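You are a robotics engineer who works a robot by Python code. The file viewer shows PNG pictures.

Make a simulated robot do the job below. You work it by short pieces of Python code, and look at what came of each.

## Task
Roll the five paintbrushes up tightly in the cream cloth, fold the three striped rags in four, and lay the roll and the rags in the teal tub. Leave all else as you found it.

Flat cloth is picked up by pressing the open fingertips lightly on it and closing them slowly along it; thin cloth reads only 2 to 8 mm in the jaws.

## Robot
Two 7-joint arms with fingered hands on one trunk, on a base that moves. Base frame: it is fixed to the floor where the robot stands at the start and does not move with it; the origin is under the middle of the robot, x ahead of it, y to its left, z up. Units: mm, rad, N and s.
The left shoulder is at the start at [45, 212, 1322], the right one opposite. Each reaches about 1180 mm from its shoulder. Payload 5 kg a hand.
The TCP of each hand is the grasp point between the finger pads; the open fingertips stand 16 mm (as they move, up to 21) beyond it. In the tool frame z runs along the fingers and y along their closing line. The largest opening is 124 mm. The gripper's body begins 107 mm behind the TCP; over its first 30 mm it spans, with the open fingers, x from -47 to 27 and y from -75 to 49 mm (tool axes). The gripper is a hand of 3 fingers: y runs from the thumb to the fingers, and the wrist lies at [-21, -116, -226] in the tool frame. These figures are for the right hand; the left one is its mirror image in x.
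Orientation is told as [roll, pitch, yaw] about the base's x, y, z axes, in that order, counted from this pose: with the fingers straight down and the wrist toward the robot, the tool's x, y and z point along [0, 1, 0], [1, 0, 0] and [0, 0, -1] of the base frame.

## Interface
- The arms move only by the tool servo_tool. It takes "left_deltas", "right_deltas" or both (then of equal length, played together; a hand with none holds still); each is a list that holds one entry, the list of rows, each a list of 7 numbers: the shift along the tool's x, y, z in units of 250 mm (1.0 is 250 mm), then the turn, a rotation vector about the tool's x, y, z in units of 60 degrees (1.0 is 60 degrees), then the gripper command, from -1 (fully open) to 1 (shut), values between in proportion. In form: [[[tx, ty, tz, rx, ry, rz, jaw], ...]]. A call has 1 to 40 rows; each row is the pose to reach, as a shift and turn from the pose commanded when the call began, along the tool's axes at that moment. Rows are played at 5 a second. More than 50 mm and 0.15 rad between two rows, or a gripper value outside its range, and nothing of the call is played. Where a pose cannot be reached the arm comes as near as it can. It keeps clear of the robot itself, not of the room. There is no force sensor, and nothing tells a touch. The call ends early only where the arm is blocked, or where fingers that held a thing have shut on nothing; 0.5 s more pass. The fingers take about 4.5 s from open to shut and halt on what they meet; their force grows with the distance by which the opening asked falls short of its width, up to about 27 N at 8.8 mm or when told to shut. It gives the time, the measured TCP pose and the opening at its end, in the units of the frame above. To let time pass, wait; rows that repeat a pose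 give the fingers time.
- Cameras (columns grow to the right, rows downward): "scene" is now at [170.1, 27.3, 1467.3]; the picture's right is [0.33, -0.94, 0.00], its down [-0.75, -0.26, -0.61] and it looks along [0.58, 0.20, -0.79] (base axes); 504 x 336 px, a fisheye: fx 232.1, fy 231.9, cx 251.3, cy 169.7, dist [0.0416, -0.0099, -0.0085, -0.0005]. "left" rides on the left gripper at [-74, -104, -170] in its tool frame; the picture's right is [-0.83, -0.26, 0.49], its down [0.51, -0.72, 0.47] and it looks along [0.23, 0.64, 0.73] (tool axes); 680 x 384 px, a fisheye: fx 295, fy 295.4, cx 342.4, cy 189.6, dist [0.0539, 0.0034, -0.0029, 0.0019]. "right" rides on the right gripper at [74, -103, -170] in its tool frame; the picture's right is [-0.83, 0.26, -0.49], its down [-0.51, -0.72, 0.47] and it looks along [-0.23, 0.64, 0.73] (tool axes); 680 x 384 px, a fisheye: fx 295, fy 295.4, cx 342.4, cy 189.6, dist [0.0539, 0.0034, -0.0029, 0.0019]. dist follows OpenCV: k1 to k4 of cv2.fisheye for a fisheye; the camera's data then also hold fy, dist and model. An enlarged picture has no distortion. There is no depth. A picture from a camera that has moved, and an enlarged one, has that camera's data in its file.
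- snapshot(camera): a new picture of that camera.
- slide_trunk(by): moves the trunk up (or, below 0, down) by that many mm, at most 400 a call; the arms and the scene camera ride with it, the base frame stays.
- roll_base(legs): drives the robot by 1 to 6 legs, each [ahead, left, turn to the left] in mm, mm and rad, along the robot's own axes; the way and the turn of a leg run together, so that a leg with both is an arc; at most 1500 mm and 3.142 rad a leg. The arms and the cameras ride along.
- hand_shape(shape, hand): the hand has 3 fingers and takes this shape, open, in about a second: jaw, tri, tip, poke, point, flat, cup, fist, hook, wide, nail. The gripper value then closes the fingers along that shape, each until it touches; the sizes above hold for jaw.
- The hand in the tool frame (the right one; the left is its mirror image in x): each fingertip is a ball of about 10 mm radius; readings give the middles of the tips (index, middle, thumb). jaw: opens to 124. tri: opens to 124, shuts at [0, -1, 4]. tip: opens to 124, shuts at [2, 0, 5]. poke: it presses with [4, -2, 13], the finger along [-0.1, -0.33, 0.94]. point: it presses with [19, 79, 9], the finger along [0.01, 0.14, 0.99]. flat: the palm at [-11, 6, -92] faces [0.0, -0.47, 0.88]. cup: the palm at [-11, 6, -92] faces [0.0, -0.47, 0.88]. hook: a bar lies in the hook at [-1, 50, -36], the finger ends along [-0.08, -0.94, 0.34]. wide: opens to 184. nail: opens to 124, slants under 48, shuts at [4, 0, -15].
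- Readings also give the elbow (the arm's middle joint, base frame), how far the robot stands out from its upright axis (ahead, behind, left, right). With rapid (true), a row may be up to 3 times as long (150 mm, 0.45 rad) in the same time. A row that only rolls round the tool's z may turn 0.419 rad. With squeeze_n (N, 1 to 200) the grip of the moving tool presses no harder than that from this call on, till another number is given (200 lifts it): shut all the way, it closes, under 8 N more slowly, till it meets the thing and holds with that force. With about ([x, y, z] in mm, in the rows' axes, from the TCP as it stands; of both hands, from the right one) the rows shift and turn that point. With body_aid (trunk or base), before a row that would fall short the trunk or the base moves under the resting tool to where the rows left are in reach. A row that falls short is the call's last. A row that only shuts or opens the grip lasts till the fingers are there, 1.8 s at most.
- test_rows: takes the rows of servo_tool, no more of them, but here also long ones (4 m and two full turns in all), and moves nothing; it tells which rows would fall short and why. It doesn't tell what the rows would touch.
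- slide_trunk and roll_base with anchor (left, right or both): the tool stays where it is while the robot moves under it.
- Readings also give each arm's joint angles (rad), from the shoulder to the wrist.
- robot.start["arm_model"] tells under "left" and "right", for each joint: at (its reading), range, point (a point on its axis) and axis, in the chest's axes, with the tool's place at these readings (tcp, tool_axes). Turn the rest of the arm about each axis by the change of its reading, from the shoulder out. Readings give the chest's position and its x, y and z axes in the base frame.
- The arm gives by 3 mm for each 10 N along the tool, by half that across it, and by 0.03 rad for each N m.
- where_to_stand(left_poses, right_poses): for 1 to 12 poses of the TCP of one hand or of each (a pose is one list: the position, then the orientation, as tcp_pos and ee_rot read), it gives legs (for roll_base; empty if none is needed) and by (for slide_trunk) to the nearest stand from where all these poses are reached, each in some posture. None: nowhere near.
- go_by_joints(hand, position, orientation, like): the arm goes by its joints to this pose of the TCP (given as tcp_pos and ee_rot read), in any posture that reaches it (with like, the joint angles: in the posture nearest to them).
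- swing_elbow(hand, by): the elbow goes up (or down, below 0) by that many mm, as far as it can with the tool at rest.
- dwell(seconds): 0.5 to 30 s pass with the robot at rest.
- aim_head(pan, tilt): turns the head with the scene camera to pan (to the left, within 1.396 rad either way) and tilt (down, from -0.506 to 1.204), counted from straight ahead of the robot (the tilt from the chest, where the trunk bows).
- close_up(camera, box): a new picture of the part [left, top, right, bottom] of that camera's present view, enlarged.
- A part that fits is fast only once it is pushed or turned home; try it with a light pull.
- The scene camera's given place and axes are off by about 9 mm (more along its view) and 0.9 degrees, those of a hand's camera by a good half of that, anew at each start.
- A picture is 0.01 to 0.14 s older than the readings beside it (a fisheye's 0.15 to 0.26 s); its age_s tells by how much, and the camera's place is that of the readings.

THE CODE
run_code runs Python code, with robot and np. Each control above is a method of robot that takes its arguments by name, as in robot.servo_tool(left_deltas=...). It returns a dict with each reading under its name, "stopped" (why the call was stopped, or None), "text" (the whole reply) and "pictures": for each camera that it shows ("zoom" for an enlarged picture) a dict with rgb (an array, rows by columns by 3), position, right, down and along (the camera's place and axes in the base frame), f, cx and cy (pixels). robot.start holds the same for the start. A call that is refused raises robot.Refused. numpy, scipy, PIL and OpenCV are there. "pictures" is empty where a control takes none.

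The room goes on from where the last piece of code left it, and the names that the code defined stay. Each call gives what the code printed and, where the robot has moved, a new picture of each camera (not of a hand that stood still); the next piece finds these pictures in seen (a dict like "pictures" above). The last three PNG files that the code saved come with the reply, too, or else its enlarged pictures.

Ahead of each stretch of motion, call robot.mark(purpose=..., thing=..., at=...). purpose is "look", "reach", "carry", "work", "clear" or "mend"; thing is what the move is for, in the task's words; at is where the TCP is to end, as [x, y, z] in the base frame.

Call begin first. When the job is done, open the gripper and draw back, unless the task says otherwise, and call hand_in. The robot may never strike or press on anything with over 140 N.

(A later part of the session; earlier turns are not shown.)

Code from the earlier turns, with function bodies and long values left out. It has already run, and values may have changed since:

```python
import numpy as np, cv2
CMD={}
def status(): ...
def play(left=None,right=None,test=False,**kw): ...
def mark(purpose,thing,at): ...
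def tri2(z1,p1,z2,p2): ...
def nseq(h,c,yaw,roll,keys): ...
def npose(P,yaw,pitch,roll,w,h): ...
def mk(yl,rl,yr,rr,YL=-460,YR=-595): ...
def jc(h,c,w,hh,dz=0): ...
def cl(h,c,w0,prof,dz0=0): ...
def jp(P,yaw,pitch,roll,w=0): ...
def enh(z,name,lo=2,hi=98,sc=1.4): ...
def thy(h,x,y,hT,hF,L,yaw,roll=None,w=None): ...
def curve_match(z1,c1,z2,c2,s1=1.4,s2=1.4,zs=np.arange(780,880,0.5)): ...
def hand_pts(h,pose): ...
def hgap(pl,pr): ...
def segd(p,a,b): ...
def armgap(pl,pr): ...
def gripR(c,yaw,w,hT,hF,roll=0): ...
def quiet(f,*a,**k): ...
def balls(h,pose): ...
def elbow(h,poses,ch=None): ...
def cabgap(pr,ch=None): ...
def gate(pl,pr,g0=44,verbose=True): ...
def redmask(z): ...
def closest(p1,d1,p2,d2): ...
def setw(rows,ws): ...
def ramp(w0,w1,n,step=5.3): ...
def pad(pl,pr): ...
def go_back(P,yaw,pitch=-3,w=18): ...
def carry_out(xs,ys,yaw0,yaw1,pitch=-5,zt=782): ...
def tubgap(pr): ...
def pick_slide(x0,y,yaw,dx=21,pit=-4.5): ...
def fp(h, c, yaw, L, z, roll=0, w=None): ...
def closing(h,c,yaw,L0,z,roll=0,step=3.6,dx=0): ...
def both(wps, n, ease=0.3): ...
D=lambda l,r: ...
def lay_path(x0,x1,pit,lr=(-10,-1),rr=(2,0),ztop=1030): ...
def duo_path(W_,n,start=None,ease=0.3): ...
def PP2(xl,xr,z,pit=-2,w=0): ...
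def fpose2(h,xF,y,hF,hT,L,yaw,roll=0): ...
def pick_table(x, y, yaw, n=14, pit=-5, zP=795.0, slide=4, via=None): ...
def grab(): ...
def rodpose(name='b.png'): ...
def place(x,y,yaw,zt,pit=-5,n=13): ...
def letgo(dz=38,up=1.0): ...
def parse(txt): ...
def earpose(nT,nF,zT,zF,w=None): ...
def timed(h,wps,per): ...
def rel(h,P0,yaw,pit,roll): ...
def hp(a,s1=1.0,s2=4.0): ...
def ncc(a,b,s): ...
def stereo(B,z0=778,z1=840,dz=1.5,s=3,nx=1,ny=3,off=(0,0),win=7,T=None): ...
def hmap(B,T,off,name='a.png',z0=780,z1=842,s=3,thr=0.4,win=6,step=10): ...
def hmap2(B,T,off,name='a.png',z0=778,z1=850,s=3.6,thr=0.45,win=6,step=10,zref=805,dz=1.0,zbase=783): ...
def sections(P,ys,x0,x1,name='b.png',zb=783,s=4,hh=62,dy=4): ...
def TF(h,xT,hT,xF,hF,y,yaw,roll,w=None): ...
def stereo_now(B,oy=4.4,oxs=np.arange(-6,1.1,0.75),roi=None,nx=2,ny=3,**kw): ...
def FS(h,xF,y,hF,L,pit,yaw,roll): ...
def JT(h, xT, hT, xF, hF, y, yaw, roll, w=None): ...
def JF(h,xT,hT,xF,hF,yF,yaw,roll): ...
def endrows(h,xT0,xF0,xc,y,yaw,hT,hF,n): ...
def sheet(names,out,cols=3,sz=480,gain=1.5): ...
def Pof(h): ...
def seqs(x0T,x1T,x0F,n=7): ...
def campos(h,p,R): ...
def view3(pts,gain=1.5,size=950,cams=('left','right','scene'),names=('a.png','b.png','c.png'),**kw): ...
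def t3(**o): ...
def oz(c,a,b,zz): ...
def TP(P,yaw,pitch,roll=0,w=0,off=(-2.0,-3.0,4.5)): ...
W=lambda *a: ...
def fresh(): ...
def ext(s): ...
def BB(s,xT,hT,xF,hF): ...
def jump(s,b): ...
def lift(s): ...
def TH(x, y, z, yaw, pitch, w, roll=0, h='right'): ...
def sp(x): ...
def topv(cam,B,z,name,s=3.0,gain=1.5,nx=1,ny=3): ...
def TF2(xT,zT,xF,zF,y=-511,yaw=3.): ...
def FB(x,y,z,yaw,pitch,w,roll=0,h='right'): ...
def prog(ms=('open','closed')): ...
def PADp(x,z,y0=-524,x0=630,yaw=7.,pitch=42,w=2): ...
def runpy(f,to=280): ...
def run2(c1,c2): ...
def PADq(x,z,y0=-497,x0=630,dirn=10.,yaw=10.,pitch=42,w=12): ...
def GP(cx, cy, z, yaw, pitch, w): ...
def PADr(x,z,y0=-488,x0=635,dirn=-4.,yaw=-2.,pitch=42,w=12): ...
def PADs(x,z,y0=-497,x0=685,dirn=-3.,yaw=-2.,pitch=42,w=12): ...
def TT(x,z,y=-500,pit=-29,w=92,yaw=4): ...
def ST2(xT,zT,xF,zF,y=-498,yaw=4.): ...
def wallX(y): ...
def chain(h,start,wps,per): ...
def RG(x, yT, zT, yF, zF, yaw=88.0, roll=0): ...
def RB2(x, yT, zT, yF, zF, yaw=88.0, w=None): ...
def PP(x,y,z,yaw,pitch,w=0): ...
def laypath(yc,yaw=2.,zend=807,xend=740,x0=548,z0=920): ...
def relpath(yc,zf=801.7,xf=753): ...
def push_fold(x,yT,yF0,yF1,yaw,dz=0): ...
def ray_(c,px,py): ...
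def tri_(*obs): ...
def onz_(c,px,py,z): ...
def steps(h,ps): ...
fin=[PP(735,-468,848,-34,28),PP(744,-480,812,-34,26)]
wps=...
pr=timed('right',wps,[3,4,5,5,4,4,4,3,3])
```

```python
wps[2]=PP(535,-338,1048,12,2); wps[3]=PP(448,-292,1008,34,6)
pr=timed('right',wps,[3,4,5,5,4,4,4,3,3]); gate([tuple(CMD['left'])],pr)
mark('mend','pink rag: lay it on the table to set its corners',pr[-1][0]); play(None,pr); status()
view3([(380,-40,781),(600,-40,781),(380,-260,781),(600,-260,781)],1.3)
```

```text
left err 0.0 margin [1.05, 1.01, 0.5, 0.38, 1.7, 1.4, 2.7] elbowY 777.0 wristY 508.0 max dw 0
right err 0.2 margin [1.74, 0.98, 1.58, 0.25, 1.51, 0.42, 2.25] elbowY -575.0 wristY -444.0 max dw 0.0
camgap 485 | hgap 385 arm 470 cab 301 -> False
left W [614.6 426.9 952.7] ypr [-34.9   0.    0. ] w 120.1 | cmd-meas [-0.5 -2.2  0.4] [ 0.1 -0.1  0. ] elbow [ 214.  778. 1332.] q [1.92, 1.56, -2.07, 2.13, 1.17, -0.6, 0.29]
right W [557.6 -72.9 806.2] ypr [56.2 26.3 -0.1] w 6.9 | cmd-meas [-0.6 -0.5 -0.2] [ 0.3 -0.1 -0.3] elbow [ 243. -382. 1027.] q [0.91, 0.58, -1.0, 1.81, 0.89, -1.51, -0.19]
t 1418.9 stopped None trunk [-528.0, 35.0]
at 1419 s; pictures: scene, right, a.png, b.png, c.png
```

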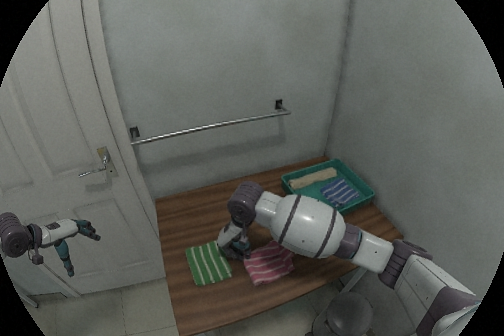

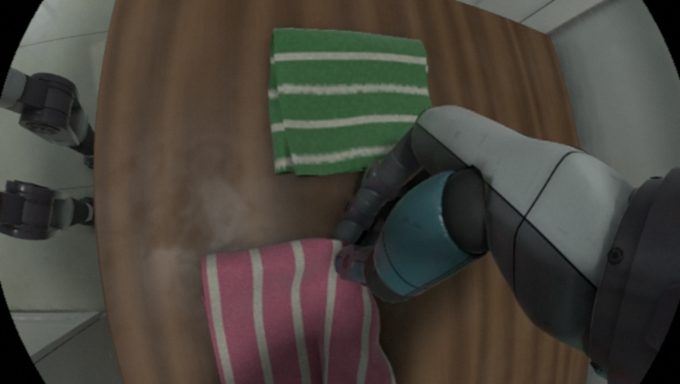

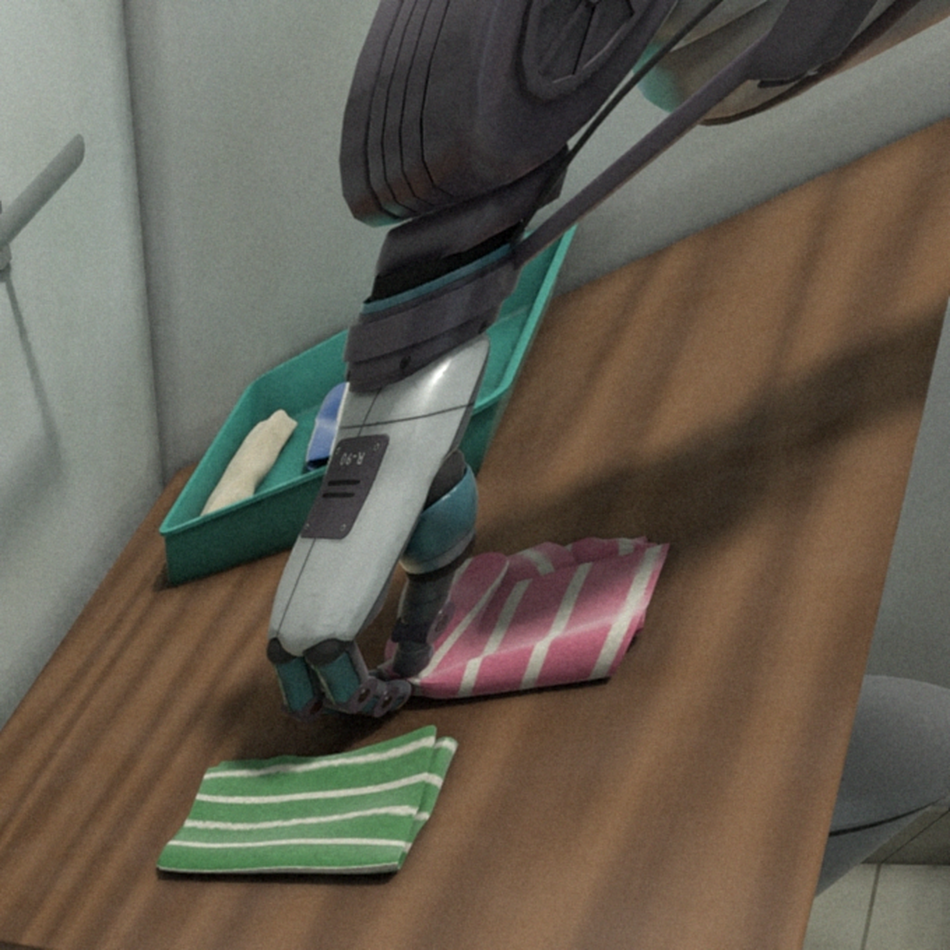

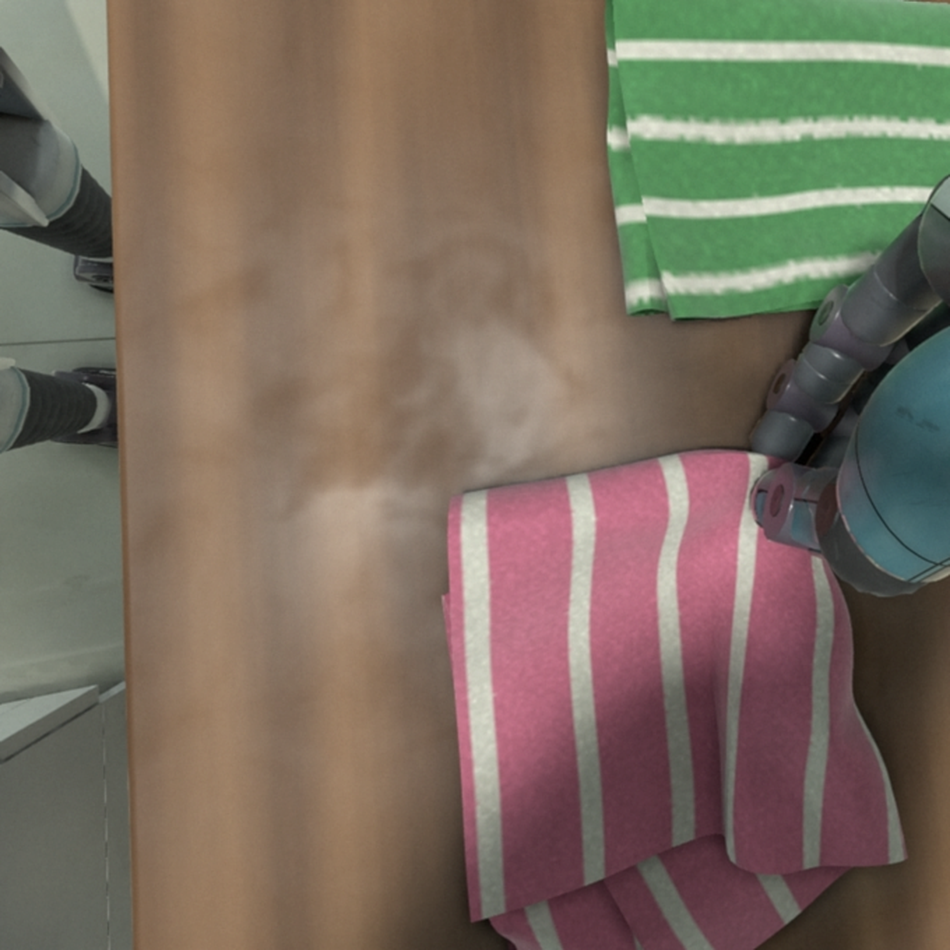

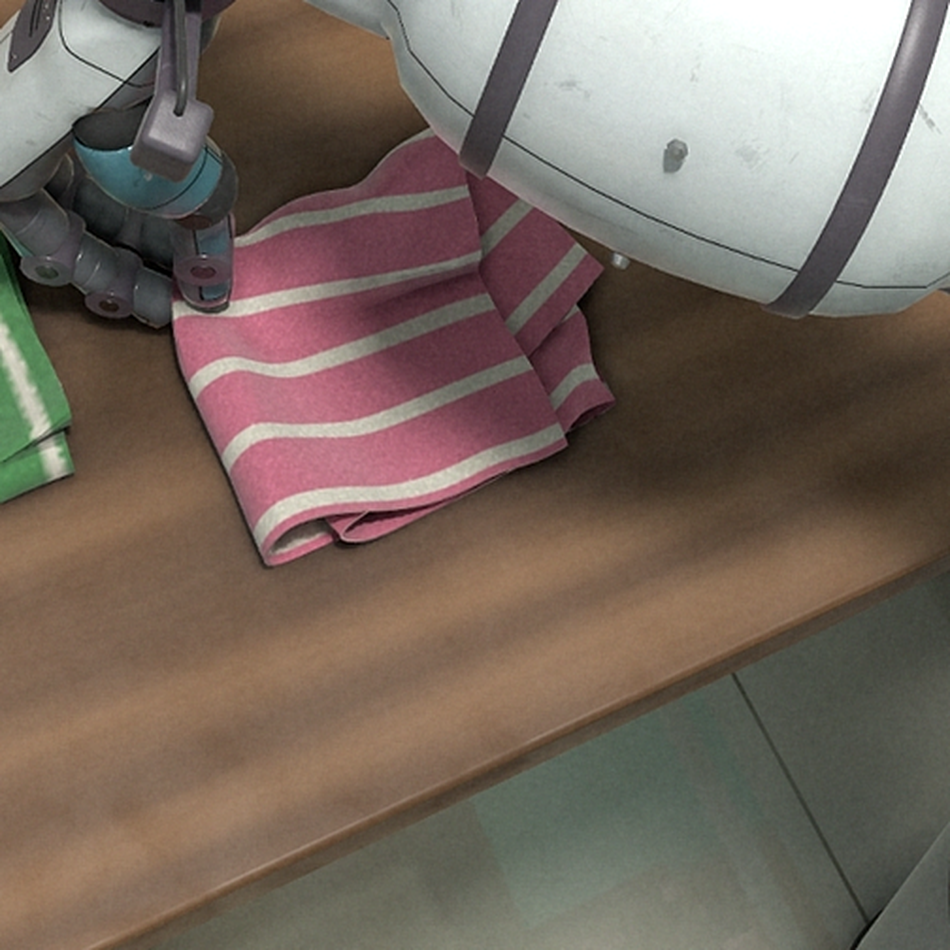

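```python
def relgen(P,yaw,zf,up=60):
    d=np.array([np.cos(np.radians(yaw)),np.sin(np.radians(yaw))]); q=lambda s:np.array(P[:2])+d*s
    return [FB(*q(17),zf+0.5,yaw,24,20),FB(*q(30),zf+4,yaw,16,34),FB(*q(39),zf+18,yaw,9,44),FB(*q(33),zf+up,yaw,4,46)]
CMD['right'][2]=7
wps=relgen((556,-75),56,795.5)+[GP(540,-40,905,56,0,46)]
pr=timed('right',wps,[3,3,3,4,4]); print(steps('right',pr)); print([round(balls('right',p)[:,2].min(),1) for p in pr])
if gate([tuple(CMD['left'])],pr):
    mark('mend','pink rag: let go',pr[-1][0]); play(None,pr); status()
    topv('scene',(400,650,-280,-30),786,'a.png',s=3.8,gain=1.3)
    topv('right',(400,650,-280,-30),786,'b.png',s=3.8,gain=1.5)
    view3([(420,-60,781),(620,-60,781),(420,-260,781),(620,-260,781)],1.3,cams=('scene',),names=('c.png',))
```

```text
(17, 0.053)
[np.float64(795.7), np.float64(795.7), np.float64(795.9), np.float64(796.4), np.float64(797.5), np.float64(799.4), np.float64(802.6), np.float64(807.2), np.float64(813.5), np.float64(822.0), np.float64(832.2), np.float64(843.6), np.float64(855.5), np.float64(867.6), np.float64(879.9), np.float64(892.2), np.float64(904.5)]
left err 0.0 margin [1.05, 1.01, 0.5, 0.38, 1.71, 1.4, 2.7] elbowY 778.0 wristY 508.0 max dw 0
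right err 0.3 margin [1.93, 0.99, 1.57, 0.41, 1.82, 0.5, 2.73] elbowY -438.0 wristY -167.0 max dw 4.7
camgap 486 | hgap 367 arm 472 cab 270 -> True
left W [614.4 427.  952.6] ypr [-34.9   0.    0. ] w 120.1 | cmd-meas [-0.3 -2.3  0.5] [ 0.1 -0.1  0. ] elbow [ 214.  778. 1332.] q [1.92, 1.56, -2.07, 2.13, 1.17, -0.6, 0.29]
right W [538.2 -38.  910.5] ypr [55.9  0.2  0. ] w 45.0 | cmd-meas [ 0.4 -0.9 -0.2] [ 0.2 -0.1  0.1] elbow [ 172. -433. 1034.] q [0.78, 0.73, -0.79, 2.1, 1.03, -1.22, -0.18]
t 1422.8 stopped None trunk [-528.0, 35.0]
at 1423 s; pictures: scene, right, a.png, b.png, c.png
```

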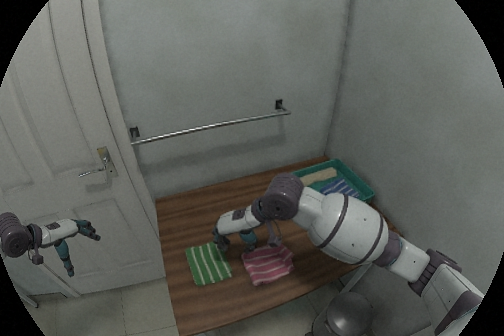

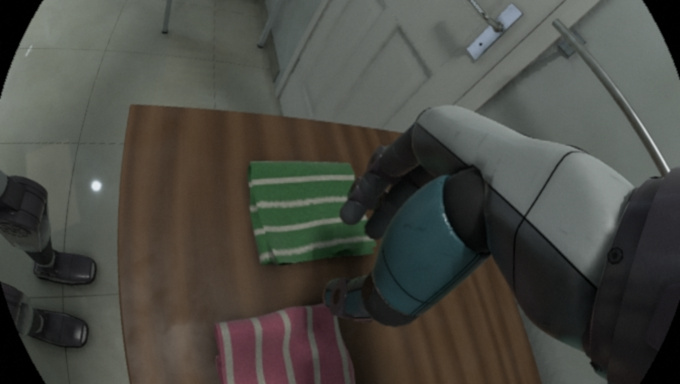

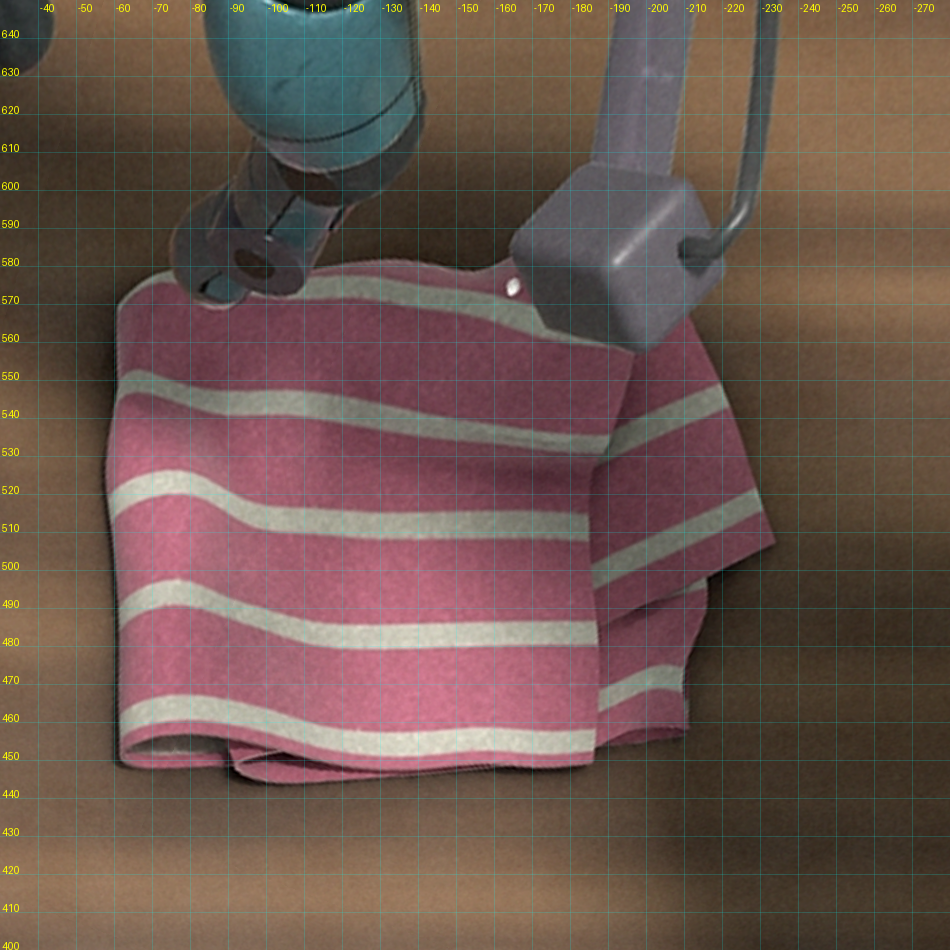

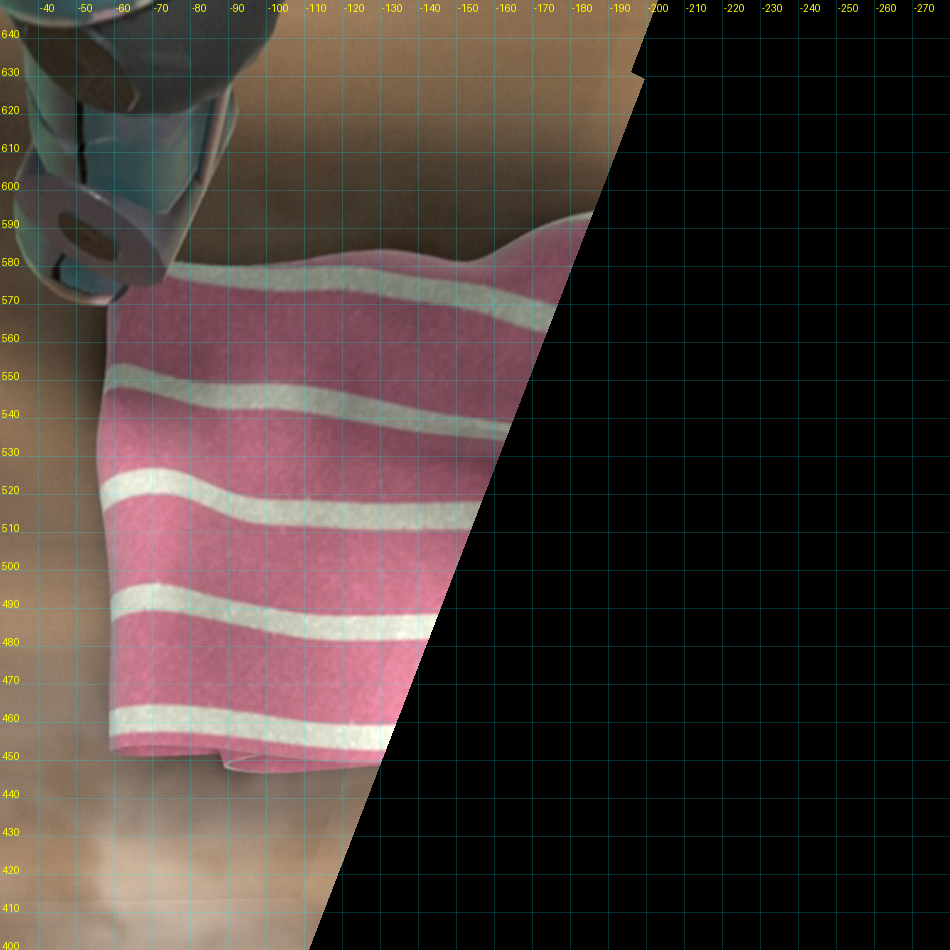

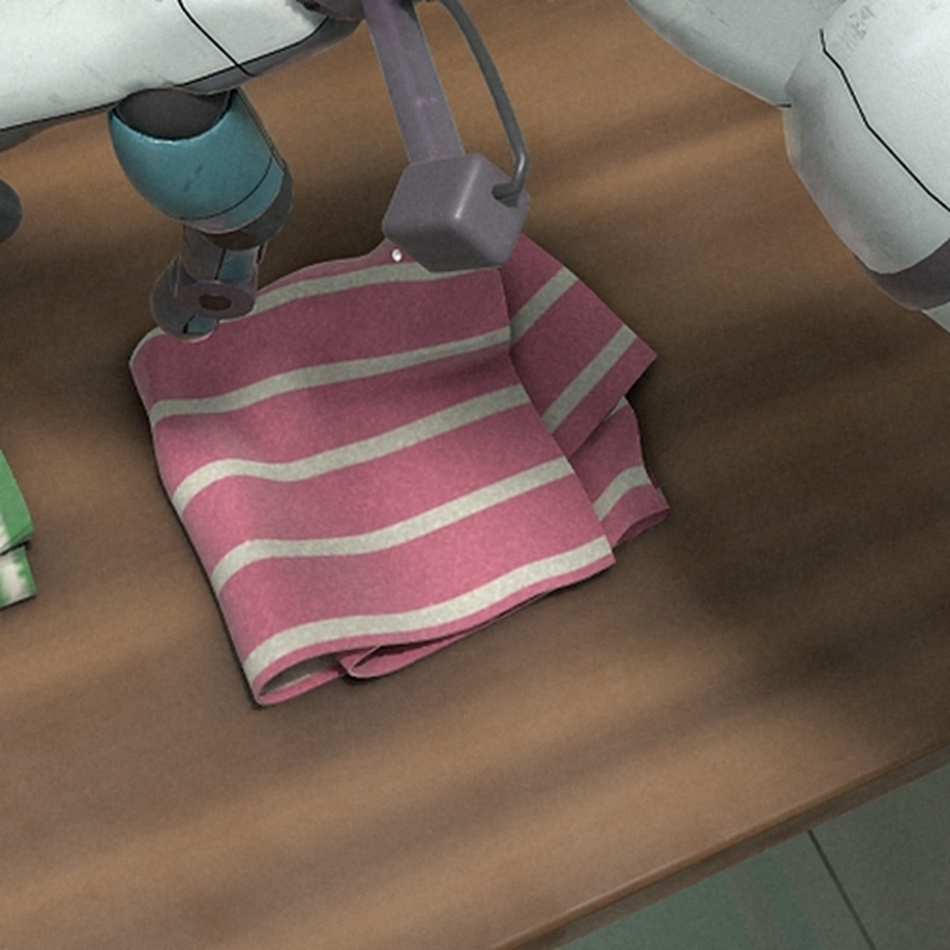

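```python
import linecache,re,types
keys=sorted([k for k in linecache.cache if str(k).startswith('code')],key=lambda k:int(re.sub(r'\D','',k) or 0))
print(len(keys),keys[:3],keys[-3:])
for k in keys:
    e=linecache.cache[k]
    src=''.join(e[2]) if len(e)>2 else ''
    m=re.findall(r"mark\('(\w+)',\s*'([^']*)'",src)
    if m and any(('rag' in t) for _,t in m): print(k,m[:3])
```

```text
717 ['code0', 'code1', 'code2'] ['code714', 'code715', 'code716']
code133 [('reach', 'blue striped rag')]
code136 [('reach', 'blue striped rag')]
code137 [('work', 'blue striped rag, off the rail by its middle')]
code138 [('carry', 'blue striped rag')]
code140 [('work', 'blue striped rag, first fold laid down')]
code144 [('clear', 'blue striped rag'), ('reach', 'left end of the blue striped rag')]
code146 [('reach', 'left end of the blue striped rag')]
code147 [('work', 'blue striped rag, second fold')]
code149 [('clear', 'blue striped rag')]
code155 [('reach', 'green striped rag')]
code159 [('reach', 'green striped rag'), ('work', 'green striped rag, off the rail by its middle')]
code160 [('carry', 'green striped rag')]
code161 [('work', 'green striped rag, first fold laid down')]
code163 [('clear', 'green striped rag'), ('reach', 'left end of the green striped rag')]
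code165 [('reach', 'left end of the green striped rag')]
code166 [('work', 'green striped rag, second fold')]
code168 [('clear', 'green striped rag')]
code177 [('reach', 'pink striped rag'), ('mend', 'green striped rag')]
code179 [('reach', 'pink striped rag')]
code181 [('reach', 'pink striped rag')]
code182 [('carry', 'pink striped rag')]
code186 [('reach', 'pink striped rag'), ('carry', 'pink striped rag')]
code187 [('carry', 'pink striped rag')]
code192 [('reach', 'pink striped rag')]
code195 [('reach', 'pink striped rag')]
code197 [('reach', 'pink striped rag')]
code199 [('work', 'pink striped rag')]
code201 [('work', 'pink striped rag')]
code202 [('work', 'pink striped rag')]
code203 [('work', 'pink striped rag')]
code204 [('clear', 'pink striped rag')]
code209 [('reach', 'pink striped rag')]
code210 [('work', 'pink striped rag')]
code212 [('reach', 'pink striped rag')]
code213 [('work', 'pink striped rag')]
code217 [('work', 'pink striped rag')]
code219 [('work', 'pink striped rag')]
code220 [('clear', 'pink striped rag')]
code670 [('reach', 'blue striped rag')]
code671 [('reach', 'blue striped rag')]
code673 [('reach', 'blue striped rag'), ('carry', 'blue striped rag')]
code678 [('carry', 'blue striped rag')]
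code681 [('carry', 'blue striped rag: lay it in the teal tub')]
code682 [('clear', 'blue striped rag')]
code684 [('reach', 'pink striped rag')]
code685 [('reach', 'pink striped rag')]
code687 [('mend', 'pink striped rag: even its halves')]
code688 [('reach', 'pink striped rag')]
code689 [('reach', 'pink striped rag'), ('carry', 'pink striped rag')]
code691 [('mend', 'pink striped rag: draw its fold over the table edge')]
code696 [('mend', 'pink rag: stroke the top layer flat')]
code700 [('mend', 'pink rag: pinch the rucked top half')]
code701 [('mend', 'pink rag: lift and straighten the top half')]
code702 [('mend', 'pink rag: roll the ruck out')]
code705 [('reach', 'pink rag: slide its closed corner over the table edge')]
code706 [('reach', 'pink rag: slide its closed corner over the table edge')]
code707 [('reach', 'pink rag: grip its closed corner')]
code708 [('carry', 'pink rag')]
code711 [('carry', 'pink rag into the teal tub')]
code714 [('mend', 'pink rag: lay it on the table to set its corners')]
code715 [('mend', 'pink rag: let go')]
at 1423 s; pictures: none, as the robot has not moved
```

```python
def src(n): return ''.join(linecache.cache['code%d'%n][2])
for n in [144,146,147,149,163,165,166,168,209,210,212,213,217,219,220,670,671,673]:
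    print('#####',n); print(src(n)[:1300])
```

```text
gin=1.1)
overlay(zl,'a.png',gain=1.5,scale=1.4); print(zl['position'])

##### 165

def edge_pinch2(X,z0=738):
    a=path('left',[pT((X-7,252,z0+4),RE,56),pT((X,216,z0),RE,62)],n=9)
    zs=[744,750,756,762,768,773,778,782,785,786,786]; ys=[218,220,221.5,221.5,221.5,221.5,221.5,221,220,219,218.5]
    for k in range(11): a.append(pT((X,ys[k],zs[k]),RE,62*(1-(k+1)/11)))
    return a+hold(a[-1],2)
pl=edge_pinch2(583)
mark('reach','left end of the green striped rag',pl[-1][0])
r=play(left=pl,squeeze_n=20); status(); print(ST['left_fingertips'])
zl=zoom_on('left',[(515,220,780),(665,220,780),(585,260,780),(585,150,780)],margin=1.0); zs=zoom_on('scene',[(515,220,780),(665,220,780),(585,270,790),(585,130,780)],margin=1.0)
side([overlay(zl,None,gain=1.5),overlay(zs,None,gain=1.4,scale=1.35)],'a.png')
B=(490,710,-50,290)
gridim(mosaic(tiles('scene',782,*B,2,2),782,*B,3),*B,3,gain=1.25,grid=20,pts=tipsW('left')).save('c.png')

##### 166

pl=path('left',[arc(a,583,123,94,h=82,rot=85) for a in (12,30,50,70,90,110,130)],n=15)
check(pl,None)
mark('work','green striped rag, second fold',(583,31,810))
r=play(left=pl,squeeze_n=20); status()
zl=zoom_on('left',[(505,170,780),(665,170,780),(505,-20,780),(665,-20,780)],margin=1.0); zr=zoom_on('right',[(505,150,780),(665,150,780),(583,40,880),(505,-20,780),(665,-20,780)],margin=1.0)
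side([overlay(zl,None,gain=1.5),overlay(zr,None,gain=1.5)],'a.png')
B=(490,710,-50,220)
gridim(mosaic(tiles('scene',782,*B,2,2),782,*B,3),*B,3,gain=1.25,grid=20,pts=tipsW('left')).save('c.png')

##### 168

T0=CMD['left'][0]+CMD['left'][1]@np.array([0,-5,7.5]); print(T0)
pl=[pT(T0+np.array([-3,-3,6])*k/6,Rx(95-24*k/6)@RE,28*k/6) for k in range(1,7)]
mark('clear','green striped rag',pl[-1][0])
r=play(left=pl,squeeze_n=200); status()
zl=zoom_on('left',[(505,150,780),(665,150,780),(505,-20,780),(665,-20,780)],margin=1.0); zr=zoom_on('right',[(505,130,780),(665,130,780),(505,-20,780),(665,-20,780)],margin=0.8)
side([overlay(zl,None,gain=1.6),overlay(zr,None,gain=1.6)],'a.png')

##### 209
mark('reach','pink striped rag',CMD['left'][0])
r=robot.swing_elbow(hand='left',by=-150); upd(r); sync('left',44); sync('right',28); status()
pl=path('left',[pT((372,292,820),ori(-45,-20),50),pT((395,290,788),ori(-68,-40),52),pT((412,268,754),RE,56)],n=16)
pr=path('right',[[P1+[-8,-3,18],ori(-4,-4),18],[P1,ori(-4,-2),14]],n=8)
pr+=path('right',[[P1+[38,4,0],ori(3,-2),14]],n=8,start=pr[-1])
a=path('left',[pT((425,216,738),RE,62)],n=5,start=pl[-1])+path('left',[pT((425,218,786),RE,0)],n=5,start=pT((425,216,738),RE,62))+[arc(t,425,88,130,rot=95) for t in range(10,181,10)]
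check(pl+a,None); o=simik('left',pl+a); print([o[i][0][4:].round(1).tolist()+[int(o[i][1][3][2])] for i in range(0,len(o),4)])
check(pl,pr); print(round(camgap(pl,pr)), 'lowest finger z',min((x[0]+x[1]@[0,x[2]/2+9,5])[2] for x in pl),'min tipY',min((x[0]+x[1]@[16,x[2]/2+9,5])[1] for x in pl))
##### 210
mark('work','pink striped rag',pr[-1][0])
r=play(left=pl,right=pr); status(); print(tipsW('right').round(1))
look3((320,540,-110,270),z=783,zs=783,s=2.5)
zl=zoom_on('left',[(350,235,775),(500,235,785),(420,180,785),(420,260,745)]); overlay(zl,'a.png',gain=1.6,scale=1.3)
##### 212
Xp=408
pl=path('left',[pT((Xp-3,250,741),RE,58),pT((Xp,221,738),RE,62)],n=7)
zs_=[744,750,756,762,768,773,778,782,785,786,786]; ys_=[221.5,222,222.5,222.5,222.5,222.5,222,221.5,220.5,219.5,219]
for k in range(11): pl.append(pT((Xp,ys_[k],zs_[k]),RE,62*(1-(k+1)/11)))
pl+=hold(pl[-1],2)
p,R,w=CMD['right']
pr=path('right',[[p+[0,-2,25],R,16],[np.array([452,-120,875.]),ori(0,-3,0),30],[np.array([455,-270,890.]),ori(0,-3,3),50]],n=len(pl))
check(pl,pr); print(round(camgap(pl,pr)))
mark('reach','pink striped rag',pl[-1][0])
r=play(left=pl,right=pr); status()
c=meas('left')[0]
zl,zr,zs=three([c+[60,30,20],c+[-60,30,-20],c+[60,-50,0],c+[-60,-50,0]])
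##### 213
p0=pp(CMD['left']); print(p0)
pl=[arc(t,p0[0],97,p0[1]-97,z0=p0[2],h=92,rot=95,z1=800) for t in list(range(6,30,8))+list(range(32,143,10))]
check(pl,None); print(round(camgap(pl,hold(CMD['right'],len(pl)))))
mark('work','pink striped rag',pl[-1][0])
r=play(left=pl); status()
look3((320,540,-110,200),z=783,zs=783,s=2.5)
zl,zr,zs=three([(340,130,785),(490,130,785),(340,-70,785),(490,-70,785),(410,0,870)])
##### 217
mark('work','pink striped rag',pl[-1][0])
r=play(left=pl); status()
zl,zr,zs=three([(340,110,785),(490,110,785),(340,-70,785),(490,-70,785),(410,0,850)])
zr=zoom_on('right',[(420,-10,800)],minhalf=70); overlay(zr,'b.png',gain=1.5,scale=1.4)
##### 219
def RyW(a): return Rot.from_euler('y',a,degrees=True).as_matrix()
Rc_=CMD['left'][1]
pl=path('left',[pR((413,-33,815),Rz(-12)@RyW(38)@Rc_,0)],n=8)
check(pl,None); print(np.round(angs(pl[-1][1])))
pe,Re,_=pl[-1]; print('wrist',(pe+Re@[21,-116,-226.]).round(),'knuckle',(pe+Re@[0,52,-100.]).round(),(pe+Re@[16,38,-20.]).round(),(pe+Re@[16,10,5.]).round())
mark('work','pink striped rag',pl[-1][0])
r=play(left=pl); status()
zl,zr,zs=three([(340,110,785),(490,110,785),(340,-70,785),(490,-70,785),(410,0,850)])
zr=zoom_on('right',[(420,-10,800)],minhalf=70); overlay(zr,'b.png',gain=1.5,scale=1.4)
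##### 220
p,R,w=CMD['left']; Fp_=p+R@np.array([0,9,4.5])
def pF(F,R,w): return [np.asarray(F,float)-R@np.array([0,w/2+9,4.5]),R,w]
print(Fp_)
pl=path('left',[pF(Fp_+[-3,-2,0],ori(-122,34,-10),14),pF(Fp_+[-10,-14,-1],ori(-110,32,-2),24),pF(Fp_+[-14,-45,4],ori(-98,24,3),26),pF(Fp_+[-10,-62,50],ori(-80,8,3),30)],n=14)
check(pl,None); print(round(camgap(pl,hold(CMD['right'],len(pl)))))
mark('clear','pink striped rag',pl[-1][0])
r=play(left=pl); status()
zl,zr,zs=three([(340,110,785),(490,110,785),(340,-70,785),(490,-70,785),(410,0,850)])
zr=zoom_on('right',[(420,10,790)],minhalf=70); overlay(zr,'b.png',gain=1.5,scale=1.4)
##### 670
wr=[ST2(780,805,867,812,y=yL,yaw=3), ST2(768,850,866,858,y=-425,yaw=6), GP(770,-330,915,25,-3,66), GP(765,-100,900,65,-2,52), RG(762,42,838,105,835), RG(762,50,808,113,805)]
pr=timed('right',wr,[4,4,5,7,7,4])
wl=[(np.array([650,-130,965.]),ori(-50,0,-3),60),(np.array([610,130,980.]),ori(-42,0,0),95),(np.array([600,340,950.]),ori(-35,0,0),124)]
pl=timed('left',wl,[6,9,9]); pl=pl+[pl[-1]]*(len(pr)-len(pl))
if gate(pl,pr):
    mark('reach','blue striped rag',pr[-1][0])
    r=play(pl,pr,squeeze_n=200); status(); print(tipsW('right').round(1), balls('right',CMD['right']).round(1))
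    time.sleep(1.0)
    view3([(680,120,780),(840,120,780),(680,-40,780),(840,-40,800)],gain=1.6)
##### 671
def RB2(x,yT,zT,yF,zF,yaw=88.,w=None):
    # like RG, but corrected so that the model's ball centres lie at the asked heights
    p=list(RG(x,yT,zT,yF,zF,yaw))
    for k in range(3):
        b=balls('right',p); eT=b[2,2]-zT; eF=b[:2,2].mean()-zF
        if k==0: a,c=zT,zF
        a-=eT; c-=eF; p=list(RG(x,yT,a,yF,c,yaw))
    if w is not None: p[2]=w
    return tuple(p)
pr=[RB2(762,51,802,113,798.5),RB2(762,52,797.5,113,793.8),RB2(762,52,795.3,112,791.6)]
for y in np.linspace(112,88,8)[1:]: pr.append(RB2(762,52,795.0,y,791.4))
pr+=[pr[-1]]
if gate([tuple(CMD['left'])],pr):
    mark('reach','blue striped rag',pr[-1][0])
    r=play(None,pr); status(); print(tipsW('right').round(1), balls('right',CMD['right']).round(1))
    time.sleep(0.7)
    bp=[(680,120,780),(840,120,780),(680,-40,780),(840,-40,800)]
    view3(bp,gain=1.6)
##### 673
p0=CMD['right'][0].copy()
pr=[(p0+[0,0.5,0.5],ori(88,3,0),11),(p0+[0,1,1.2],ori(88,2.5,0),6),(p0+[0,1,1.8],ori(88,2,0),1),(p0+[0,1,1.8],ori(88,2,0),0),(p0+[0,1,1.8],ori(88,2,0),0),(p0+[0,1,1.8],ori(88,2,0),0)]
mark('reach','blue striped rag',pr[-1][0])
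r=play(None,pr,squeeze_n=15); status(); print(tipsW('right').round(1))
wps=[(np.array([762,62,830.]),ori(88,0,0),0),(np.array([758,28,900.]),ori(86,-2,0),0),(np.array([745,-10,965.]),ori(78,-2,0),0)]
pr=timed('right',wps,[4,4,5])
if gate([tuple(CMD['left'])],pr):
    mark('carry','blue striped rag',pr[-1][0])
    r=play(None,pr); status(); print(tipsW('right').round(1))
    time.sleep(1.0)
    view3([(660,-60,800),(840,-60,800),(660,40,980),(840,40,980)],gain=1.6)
at 1423 s; pictures: none, as the robot has not moved
```

```python
view3([(500,-120,781),(610,-120,781),(500,-240,781),(610,-240,781)],1.8,cams=('left','scene'))
```

```text
at 1423 s; pictures: a.png, b.png
```

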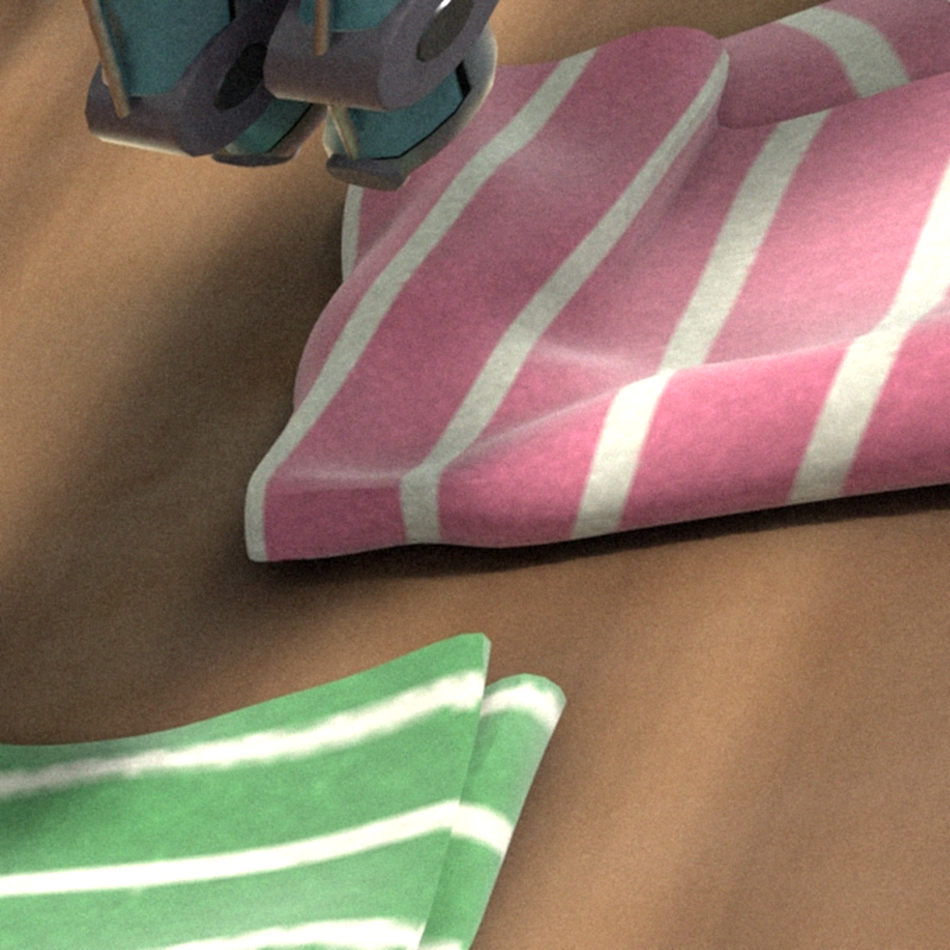

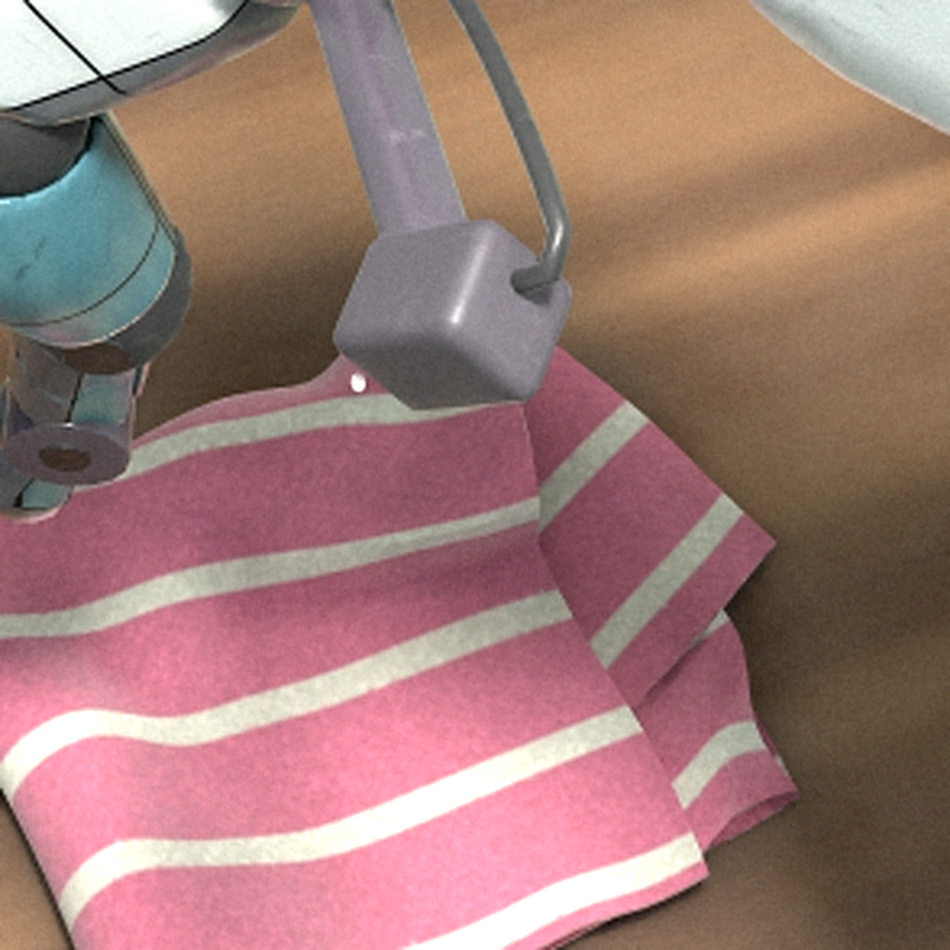

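```python
print('d end',tri_(('left',727,62),('scene',540,510)))
print('e end',tri_(('left',580,50),('scene',522,398)))
print('c end',tri_(('left',803,118),('scene',560,603)))
print('L3 B end',tri_(('left',800,12),('scene',633,412)))
view3([(420,-60,781),(620,-60,781),(420,-260,781),(620,-260,781)],1.6,cams=('left',))
```

```text
d end (array([ 526.5, -185.5,  799.5]), [1.0, 1.0])
e end (array([ 550.4, -192.3,  804.6]), [2.2, 2.2])
c end (array([ 511.9, -184.4,  785.8]), [0.7, 0.7])
L3 B end (array([ 528.3, -210.7,  799.2]), [9.8, 9.8])
at 1423 s; pictures: a.png
```

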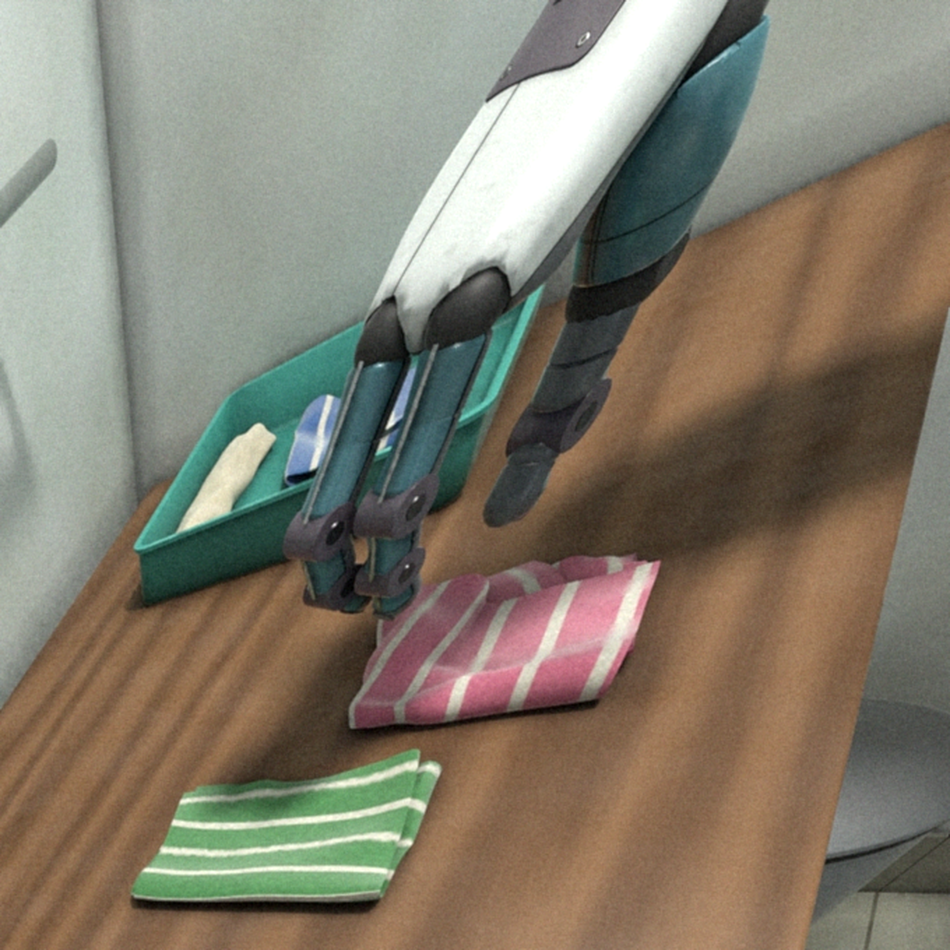

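```python
yaw=4
wps=[GP(548,-110,885,30,0,62),GP(556,-170,835,yaw+2,0,74),GP(557,-174,800,yaw,0,76)]
pr=timed('right',wps,[5,5,3])
for k,w in enumerate(np.linspace(76,0,16)[1:]): pr.append(GP(557-3*k/14,-174,800,yaw,0,w))
pr+=[pr[-1]]
print(steps('right',pr),np.round(balls('right',pr[12])))
if gate([tuple(CMD['left'])],pr):
    mark('mend','pink rag: pinch the crease of its top half',pr[-1][0]); play(None,pr); status()
    view3([(420,-60,781),(620,-60,781),(420,-260,781),(620,-260,781)],1.5)
```

```text
(17, 0.101) [[ 604. -160.  800.]
 [ 607. -185.  800.]
 [ 509. -176.  800.]]
left err 0.0 margin [1.05, 1.01, 0.5, 0.38, 1.71, 1.4, 2.7] elbowY 778.0 wristY 508.0 max dw 0
right err 0.3 margin [1.6, 1.15, 1.8, 0.37, 1.88, 0.8, 2.44] elbowY -450.0 wristY -203.0 max dw 5.1
camgap 515 | hgap 380 arm 561 cab 166 -> True
left W [614.5 426.9 952.7] ypr [-34.9   0.    0. ] w 120.1 | cmd-meas [-0.4 -2.3  0.4] [ 0.1 -0.1  0. ] elbow [ 213.  778. 1331.] q [1.92, 1.56, -2.06, 2.13, 1.17, -0.6, 0.29]
right W [ 554.9 -171.6  804.4] ypr [ 4.  -0.2 -0.2] w 7.9 | cmd-meas [-0.9 -0.7 -0.5] [ 0.2  0.2 -0. ] elbow [  61. -427.  994.] q [0.45, 0.75, -0.61, 2.06, 0.39, -1.15, 0.57]
t 1430.8 stopped None trunk [-528.0, 35.0]
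at 1431 s; pictures: scene, right, a.png, b.png, c.png
```

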